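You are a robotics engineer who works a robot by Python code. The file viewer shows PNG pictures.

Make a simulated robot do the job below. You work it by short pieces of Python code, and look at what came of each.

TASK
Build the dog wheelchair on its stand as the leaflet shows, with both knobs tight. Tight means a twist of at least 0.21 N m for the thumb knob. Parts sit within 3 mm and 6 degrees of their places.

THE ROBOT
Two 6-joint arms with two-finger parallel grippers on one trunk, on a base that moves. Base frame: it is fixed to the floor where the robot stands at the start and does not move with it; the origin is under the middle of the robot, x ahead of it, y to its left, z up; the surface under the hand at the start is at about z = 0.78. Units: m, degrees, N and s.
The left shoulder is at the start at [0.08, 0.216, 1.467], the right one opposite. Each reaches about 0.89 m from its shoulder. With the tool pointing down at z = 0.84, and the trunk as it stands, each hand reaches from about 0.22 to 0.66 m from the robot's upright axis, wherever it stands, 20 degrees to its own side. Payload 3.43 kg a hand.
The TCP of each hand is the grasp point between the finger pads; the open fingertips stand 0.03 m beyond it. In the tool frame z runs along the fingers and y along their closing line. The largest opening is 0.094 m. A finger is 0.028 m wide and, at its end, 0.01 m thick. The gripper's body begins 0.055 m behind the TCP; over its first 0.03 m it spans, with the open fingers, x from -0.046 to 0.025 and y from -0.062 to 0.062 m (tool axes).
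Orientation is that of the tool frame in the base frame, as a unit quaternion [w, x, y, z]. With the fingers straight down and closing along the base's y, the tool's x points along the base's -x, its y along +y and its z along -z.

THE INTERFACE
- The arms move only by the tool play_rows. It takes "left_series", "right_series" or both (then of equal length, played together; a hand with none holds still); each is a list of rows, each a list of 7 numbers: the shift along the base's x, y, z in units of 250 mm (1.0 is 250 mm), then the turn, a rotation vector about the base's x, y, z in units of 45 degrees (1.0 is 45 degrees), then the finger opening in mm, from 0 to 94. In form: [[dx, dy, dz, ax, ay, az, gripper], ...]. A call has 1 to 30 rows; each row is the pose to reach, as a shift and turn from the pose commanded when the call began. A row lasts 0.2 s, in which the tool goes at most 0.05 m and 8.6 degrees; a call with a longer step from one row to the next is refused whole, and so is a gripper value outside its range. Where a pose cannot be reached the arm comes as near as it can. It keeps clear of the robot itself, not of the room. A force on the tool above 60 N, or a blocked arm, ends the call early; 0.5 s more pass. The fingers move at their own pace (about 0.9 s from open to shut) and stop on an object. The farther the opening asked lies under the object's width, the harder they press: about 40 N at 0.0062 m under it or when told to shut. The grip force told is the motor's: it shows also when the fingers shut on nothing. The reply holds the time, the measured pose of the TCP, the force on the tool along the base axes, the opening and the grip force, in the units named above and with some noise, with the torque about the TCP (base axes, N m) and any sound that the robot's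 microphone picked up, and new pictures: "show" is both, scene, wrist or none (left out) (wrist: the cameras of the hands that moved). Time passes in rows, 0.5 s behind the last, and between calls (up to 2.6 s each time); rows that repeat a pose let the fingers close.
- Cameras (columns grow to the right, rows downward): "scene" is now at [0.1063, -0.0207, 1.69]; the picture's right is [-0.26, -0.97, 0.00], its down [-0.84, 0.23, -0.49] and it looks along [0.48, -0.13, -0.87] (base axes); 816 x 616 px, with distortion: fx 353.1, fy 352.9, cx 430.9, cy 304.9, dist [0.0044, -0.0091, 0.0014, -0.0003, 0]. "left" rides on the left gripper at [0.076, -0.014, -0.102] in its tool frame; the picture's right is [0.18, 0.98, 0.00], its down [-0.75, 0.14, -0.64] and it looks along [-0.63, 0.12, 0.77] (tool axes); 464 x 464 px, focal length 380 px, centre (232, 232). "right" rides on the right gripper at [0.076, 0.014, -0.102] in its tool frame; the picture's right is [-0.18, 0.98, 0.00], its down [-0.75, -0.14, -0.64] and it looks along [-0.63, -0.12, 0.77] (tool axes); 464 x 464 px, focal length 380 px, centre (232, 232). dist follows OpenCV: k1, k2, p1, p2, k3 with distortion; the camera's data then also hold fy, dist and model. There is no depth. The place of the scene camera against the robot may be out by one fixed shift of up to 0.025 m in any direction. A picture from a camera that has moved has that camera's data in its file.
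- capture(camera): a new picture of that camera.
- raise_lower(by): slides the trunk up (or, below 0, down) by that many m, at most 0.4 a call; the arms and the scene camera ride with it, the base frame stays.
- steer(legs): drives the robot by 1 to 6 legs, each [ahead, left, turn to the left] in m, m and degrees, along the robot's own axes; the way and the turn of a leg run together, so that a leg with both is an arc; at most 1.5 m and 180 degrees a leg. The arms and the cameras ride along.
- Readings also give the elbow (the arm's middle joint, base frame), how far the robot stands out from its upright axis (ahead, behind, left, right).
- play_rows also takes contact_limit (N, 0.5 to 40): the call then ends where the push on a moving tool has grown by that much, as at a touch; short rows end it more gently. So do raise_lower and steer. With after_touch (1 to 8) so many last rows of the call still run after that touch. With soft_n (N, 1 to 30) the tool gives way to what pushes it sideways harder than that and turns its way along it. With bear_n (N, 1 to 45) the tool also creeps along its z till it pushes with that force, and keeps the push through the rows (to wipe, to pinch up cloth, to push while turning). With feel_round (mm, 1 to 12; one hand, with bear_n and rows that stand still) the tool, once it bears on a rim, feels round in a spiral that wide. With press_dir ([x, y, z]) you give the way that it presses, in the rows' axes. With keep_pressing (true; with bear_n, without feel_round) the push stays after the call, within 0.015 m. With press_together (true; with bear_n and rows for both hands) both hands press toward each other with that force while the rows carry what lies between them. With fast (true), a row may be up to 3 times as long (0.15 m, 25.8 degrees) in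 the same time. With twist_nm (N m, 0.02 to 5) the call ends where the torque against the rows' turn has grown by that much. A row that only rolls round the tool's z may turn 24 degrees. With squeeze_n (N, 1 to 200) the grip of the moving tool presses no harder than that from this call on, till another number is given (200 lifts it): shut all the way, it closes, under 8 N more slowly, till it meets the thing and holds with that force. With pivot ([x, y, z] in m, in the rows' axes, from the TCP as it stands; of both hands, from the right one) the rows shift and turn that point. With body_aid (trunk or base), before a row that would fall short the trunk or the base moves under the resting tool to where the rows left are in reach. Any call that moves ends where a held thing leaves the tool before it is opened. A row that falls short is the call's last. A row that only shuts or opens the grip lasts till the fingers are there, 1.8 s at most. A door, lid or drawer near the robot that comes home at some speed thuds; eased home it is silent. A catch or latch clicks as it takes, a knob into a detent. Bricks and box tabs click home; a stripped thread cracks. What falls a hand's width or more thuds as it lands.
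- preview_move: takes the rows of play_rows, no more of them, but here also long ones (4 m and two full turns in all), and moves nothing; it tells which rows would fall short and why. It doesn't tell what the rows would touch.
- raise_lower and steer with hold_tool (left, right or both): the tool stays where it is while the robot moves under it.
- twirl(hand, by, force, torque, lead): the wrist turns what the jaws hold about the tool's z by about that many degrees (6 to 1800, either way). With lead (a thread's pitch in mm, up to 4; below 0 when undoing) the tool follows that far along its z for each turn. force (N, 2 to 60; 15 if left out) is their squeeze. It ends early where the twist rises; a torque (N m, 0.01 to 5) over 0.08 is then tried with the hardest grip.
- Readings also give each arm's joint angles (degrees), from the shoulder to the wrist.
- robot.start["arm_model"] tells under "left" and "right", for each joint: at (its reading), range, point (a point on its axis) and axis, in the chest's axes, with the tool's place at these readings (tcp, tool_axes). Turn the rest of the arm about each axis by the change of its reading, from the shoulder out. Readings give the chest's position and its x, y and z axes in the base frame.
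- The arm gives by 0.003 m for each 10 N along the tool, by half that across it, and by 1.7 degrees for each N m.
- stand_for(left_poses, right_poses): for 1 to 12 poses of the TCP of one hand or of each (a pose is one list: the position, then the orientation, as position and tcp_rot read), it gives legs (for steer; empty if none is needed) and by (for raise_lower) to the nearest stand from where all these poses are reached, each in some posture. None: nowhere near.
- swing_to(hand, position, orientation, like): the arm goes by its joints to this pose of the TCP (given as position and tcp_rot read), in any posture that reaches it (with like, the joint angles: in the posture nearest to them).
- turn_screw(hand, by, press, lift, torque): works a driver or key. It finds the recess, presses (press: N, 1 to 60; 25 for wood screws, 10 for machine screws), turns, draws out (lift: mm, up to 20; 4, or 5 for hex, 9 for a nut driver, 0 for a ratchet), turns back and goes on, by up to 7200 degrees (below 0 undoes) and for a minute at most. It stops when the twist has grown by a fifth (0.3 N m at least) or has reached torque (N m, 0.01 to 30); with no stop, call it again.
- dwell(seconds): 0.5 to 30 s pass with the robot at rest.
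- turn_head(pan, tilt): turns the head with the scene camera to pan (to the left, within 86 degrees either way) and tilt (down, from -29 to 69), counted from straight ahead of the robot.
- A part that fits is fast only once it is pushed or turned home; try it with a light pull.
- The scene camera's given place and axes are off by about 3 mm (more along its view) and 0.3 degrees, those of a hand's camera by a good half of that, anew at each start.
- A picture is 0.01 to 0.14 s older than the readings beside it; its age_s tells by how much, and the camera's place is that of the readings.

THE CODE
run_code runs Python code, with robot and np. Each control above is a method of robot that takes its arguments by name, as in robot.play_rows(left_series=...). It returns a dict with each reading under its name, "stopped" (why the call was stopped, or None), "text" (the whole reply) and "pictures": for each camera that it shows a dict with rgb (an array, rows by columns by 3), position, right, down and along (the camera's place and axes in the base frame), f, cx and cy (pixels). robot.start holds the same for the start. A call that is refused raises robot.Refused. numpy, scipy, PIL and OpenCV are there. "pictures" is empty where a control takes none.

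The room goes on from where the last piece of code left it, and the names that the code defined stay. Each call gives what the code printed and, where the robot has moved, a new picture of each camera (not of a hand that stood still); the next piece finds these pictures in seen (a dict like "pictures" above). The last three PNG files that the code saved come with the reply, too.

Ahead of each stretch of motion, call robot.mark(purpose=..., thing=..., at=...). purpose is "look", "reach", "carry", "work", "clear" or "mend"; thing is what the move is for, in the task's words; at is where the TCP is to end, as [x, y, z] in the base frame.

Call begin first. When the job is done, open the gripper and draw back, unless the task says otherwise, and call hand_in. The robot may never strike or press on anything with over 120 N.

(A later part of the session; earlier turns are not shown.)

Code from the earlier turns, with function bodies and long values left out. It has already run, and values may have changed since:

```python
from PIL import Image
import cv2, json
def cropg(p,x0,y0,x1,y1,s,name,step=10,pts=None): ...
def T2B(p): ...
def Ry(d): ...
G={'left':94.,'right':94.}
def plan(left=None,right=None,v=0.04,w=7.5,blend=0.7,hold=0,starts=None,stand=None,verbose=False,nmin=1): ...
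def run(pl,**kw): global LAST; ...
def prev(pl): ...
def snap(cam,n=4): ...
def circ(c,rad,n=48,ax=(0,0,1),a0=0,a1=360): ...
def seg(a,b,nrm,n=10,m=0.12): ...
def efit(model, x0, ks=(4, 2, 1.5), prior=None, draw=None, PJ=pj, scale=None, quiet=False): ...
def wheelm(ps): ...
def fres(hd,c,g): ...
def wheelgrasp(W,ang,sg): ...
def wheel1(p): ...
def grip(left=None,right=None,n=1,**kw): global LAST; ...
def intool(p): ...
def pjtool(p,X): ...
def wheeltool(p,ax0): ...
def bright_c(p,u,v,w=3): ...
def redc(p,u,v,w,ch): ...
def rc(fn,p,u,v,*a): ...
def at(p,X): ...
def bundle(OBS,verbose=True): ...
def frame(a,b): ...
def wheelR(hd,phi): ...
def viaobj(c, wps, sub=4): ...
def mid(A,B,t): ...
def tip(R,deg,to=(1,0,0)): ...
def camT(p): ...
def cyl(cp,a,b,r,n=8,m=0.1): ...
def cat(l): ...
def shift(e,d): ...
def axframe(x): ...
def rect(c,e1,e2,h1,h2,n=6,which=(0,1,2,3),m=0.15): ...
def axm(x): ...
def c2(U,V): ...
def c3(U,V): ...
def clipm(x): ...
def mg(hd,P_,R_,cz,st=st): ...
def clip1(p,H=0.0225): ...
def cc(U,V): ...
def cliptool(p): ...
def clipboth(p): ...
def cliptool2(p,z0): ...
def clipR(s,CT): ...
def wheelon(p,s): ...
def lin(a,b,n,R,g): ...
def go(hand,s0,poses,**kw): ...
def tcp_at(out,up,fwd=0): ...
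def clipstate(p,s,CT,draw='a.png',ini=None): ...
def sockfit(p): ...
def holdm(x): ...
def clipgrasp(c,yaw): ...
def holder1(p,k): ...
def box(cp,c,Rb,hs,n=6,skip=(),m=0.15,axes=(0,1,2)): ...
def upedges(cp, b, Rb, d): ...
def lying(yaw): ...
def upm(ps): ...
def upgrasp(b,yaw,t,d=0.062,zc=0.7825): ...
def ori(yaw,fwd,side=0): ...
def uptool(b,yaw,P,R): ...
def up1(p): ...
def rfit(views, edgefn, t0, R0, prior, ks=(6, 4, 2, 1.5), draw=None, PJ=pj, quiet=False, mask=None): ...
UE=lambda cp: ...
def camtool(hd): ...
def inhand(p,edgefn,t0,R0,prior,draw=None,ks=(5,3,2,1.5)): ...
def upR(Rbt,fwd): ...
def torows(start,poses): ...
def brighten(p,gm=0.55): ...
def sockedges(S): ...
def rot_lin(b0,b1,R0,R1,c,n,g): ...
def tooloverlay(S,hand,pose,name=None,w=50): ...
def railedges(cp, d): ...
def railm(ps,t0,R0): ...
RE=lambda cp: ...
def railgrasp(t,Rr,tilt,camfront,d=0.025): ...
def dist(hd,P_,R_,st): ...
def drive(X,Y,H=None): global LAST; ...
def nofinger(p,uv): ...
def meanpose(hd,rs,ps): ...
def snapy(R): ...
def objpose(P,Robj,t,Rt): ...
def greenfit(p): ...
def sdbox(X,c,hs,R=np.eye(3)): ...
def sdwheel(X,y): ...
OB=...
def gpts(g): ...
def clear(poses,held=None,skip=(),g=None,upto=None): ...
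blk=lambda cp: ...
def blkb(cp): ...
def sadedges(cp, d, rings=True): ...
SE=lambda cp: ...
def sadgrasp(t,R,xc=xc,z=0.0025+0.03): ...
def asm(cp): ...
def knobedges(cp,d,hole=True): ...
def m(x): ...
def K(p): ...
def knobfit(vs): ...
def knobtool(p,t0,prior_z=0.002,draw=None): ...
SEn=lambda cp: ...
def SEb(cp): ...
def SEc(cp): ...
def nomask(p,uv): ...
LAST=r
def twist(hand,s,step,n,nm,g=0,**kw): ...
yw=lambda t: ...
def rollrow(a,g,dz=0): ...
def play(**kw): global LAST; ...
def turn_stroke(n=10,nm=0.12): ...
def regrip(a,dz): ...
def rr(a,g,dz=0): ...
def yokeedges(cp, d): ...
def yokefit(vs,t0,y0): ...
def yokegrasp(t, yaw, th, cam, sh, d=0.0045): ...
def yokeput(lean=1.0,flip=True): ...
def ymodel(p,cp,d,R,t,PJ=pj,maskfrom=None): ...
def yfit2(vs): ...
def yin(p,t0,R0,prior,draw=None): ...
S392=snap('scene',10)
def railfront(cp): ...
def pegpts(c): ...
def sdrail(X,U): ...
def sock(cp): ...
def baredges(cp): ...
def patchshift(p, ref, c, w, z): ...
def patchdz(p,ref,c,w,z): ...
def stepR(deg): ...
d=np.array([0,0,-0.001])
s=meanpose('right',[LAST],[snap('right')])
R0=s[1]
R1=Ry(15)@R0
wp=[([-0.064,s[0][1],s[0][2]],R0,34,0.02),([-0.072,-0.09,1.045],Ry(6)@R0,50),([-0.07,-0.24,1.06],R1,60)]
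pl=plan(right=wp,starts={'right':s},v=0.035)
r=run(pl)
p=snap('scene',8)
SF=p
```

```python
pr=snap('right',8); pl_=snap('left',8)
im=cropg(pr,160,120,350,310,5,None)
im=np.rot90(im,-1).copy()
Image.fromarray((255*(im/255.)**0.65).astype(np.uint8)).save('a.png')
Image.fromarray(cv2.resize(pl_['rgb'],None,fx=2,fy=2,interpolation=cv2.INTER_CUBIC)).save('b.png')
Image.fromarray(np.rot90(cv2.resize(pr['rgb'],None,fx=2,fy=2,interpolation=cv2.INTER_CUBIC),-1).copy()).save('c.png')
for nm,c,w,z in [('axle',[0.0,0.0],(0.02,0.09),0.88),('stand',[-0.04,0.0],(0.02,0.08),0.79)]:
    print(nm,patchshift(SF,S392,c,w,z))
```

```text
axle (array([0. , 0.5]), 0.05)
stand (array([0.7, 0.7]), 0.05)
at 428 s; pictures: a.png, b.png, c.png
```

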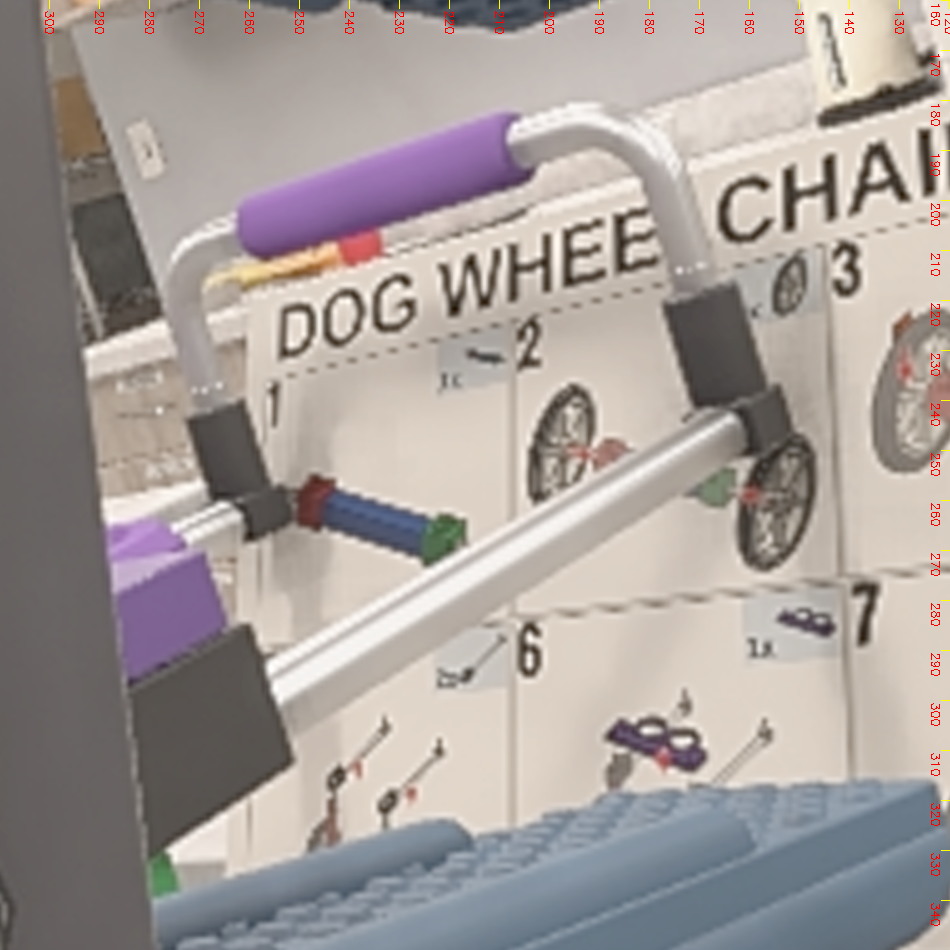

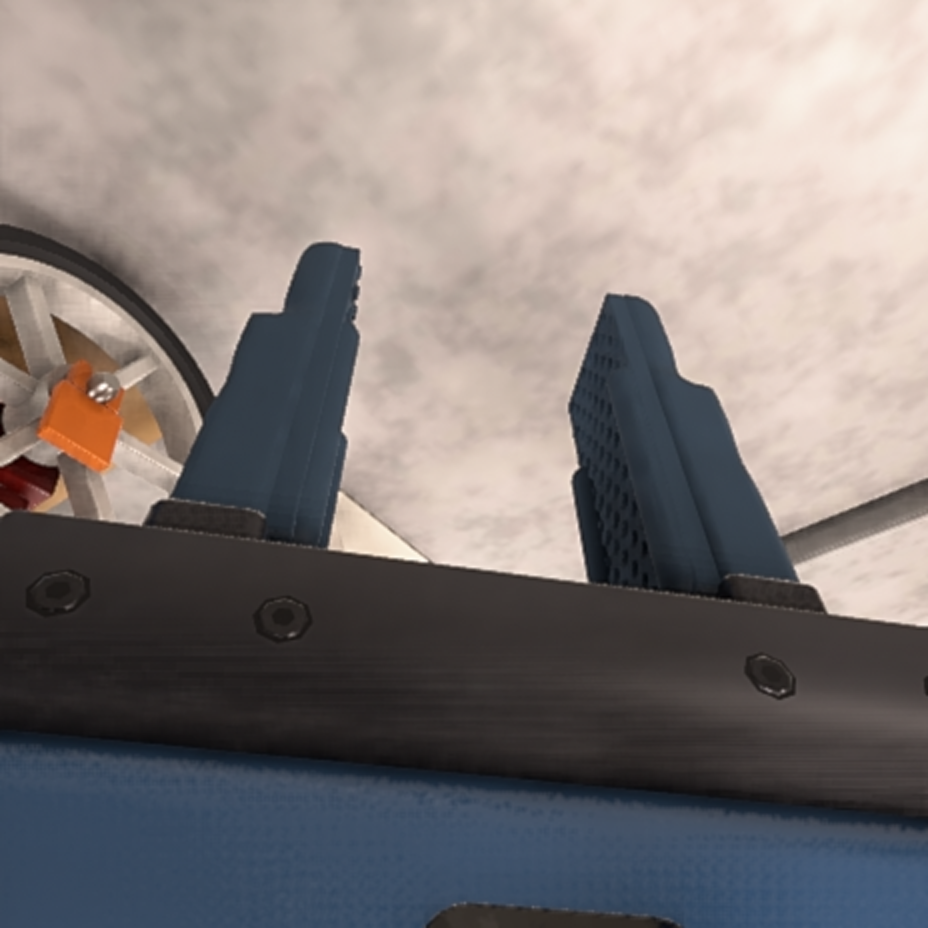

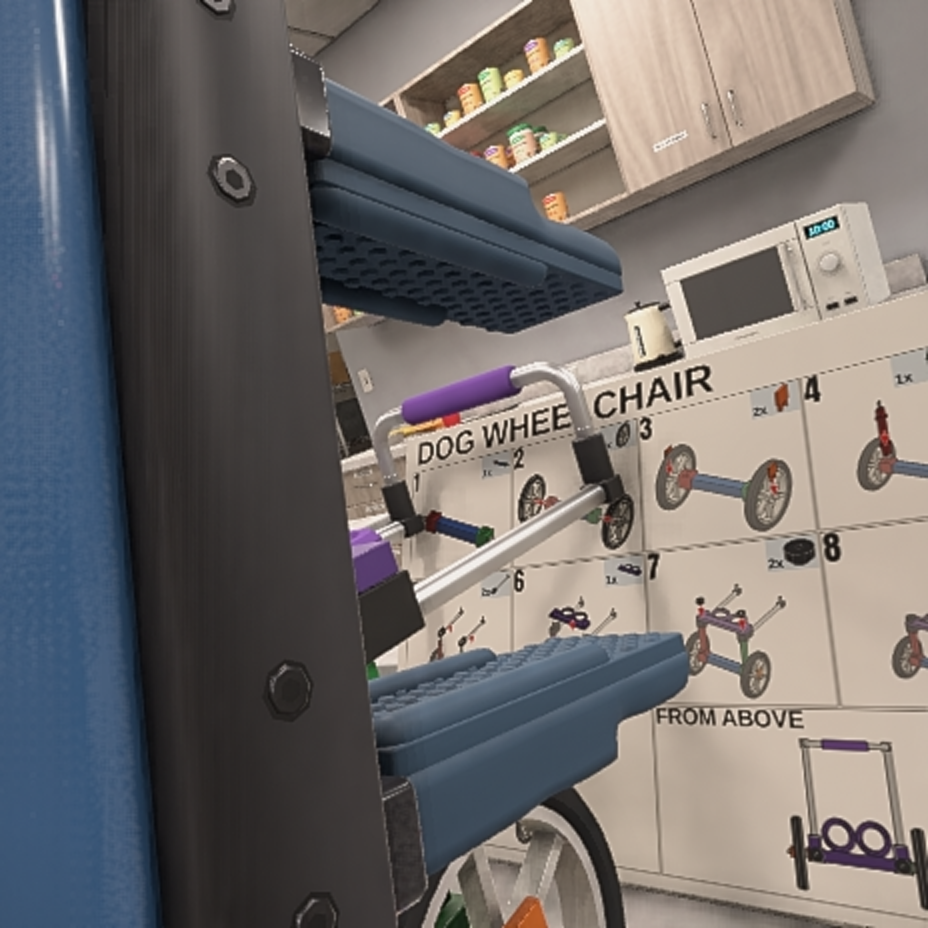

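Request:
hand_in()

```text
Handed in.
```

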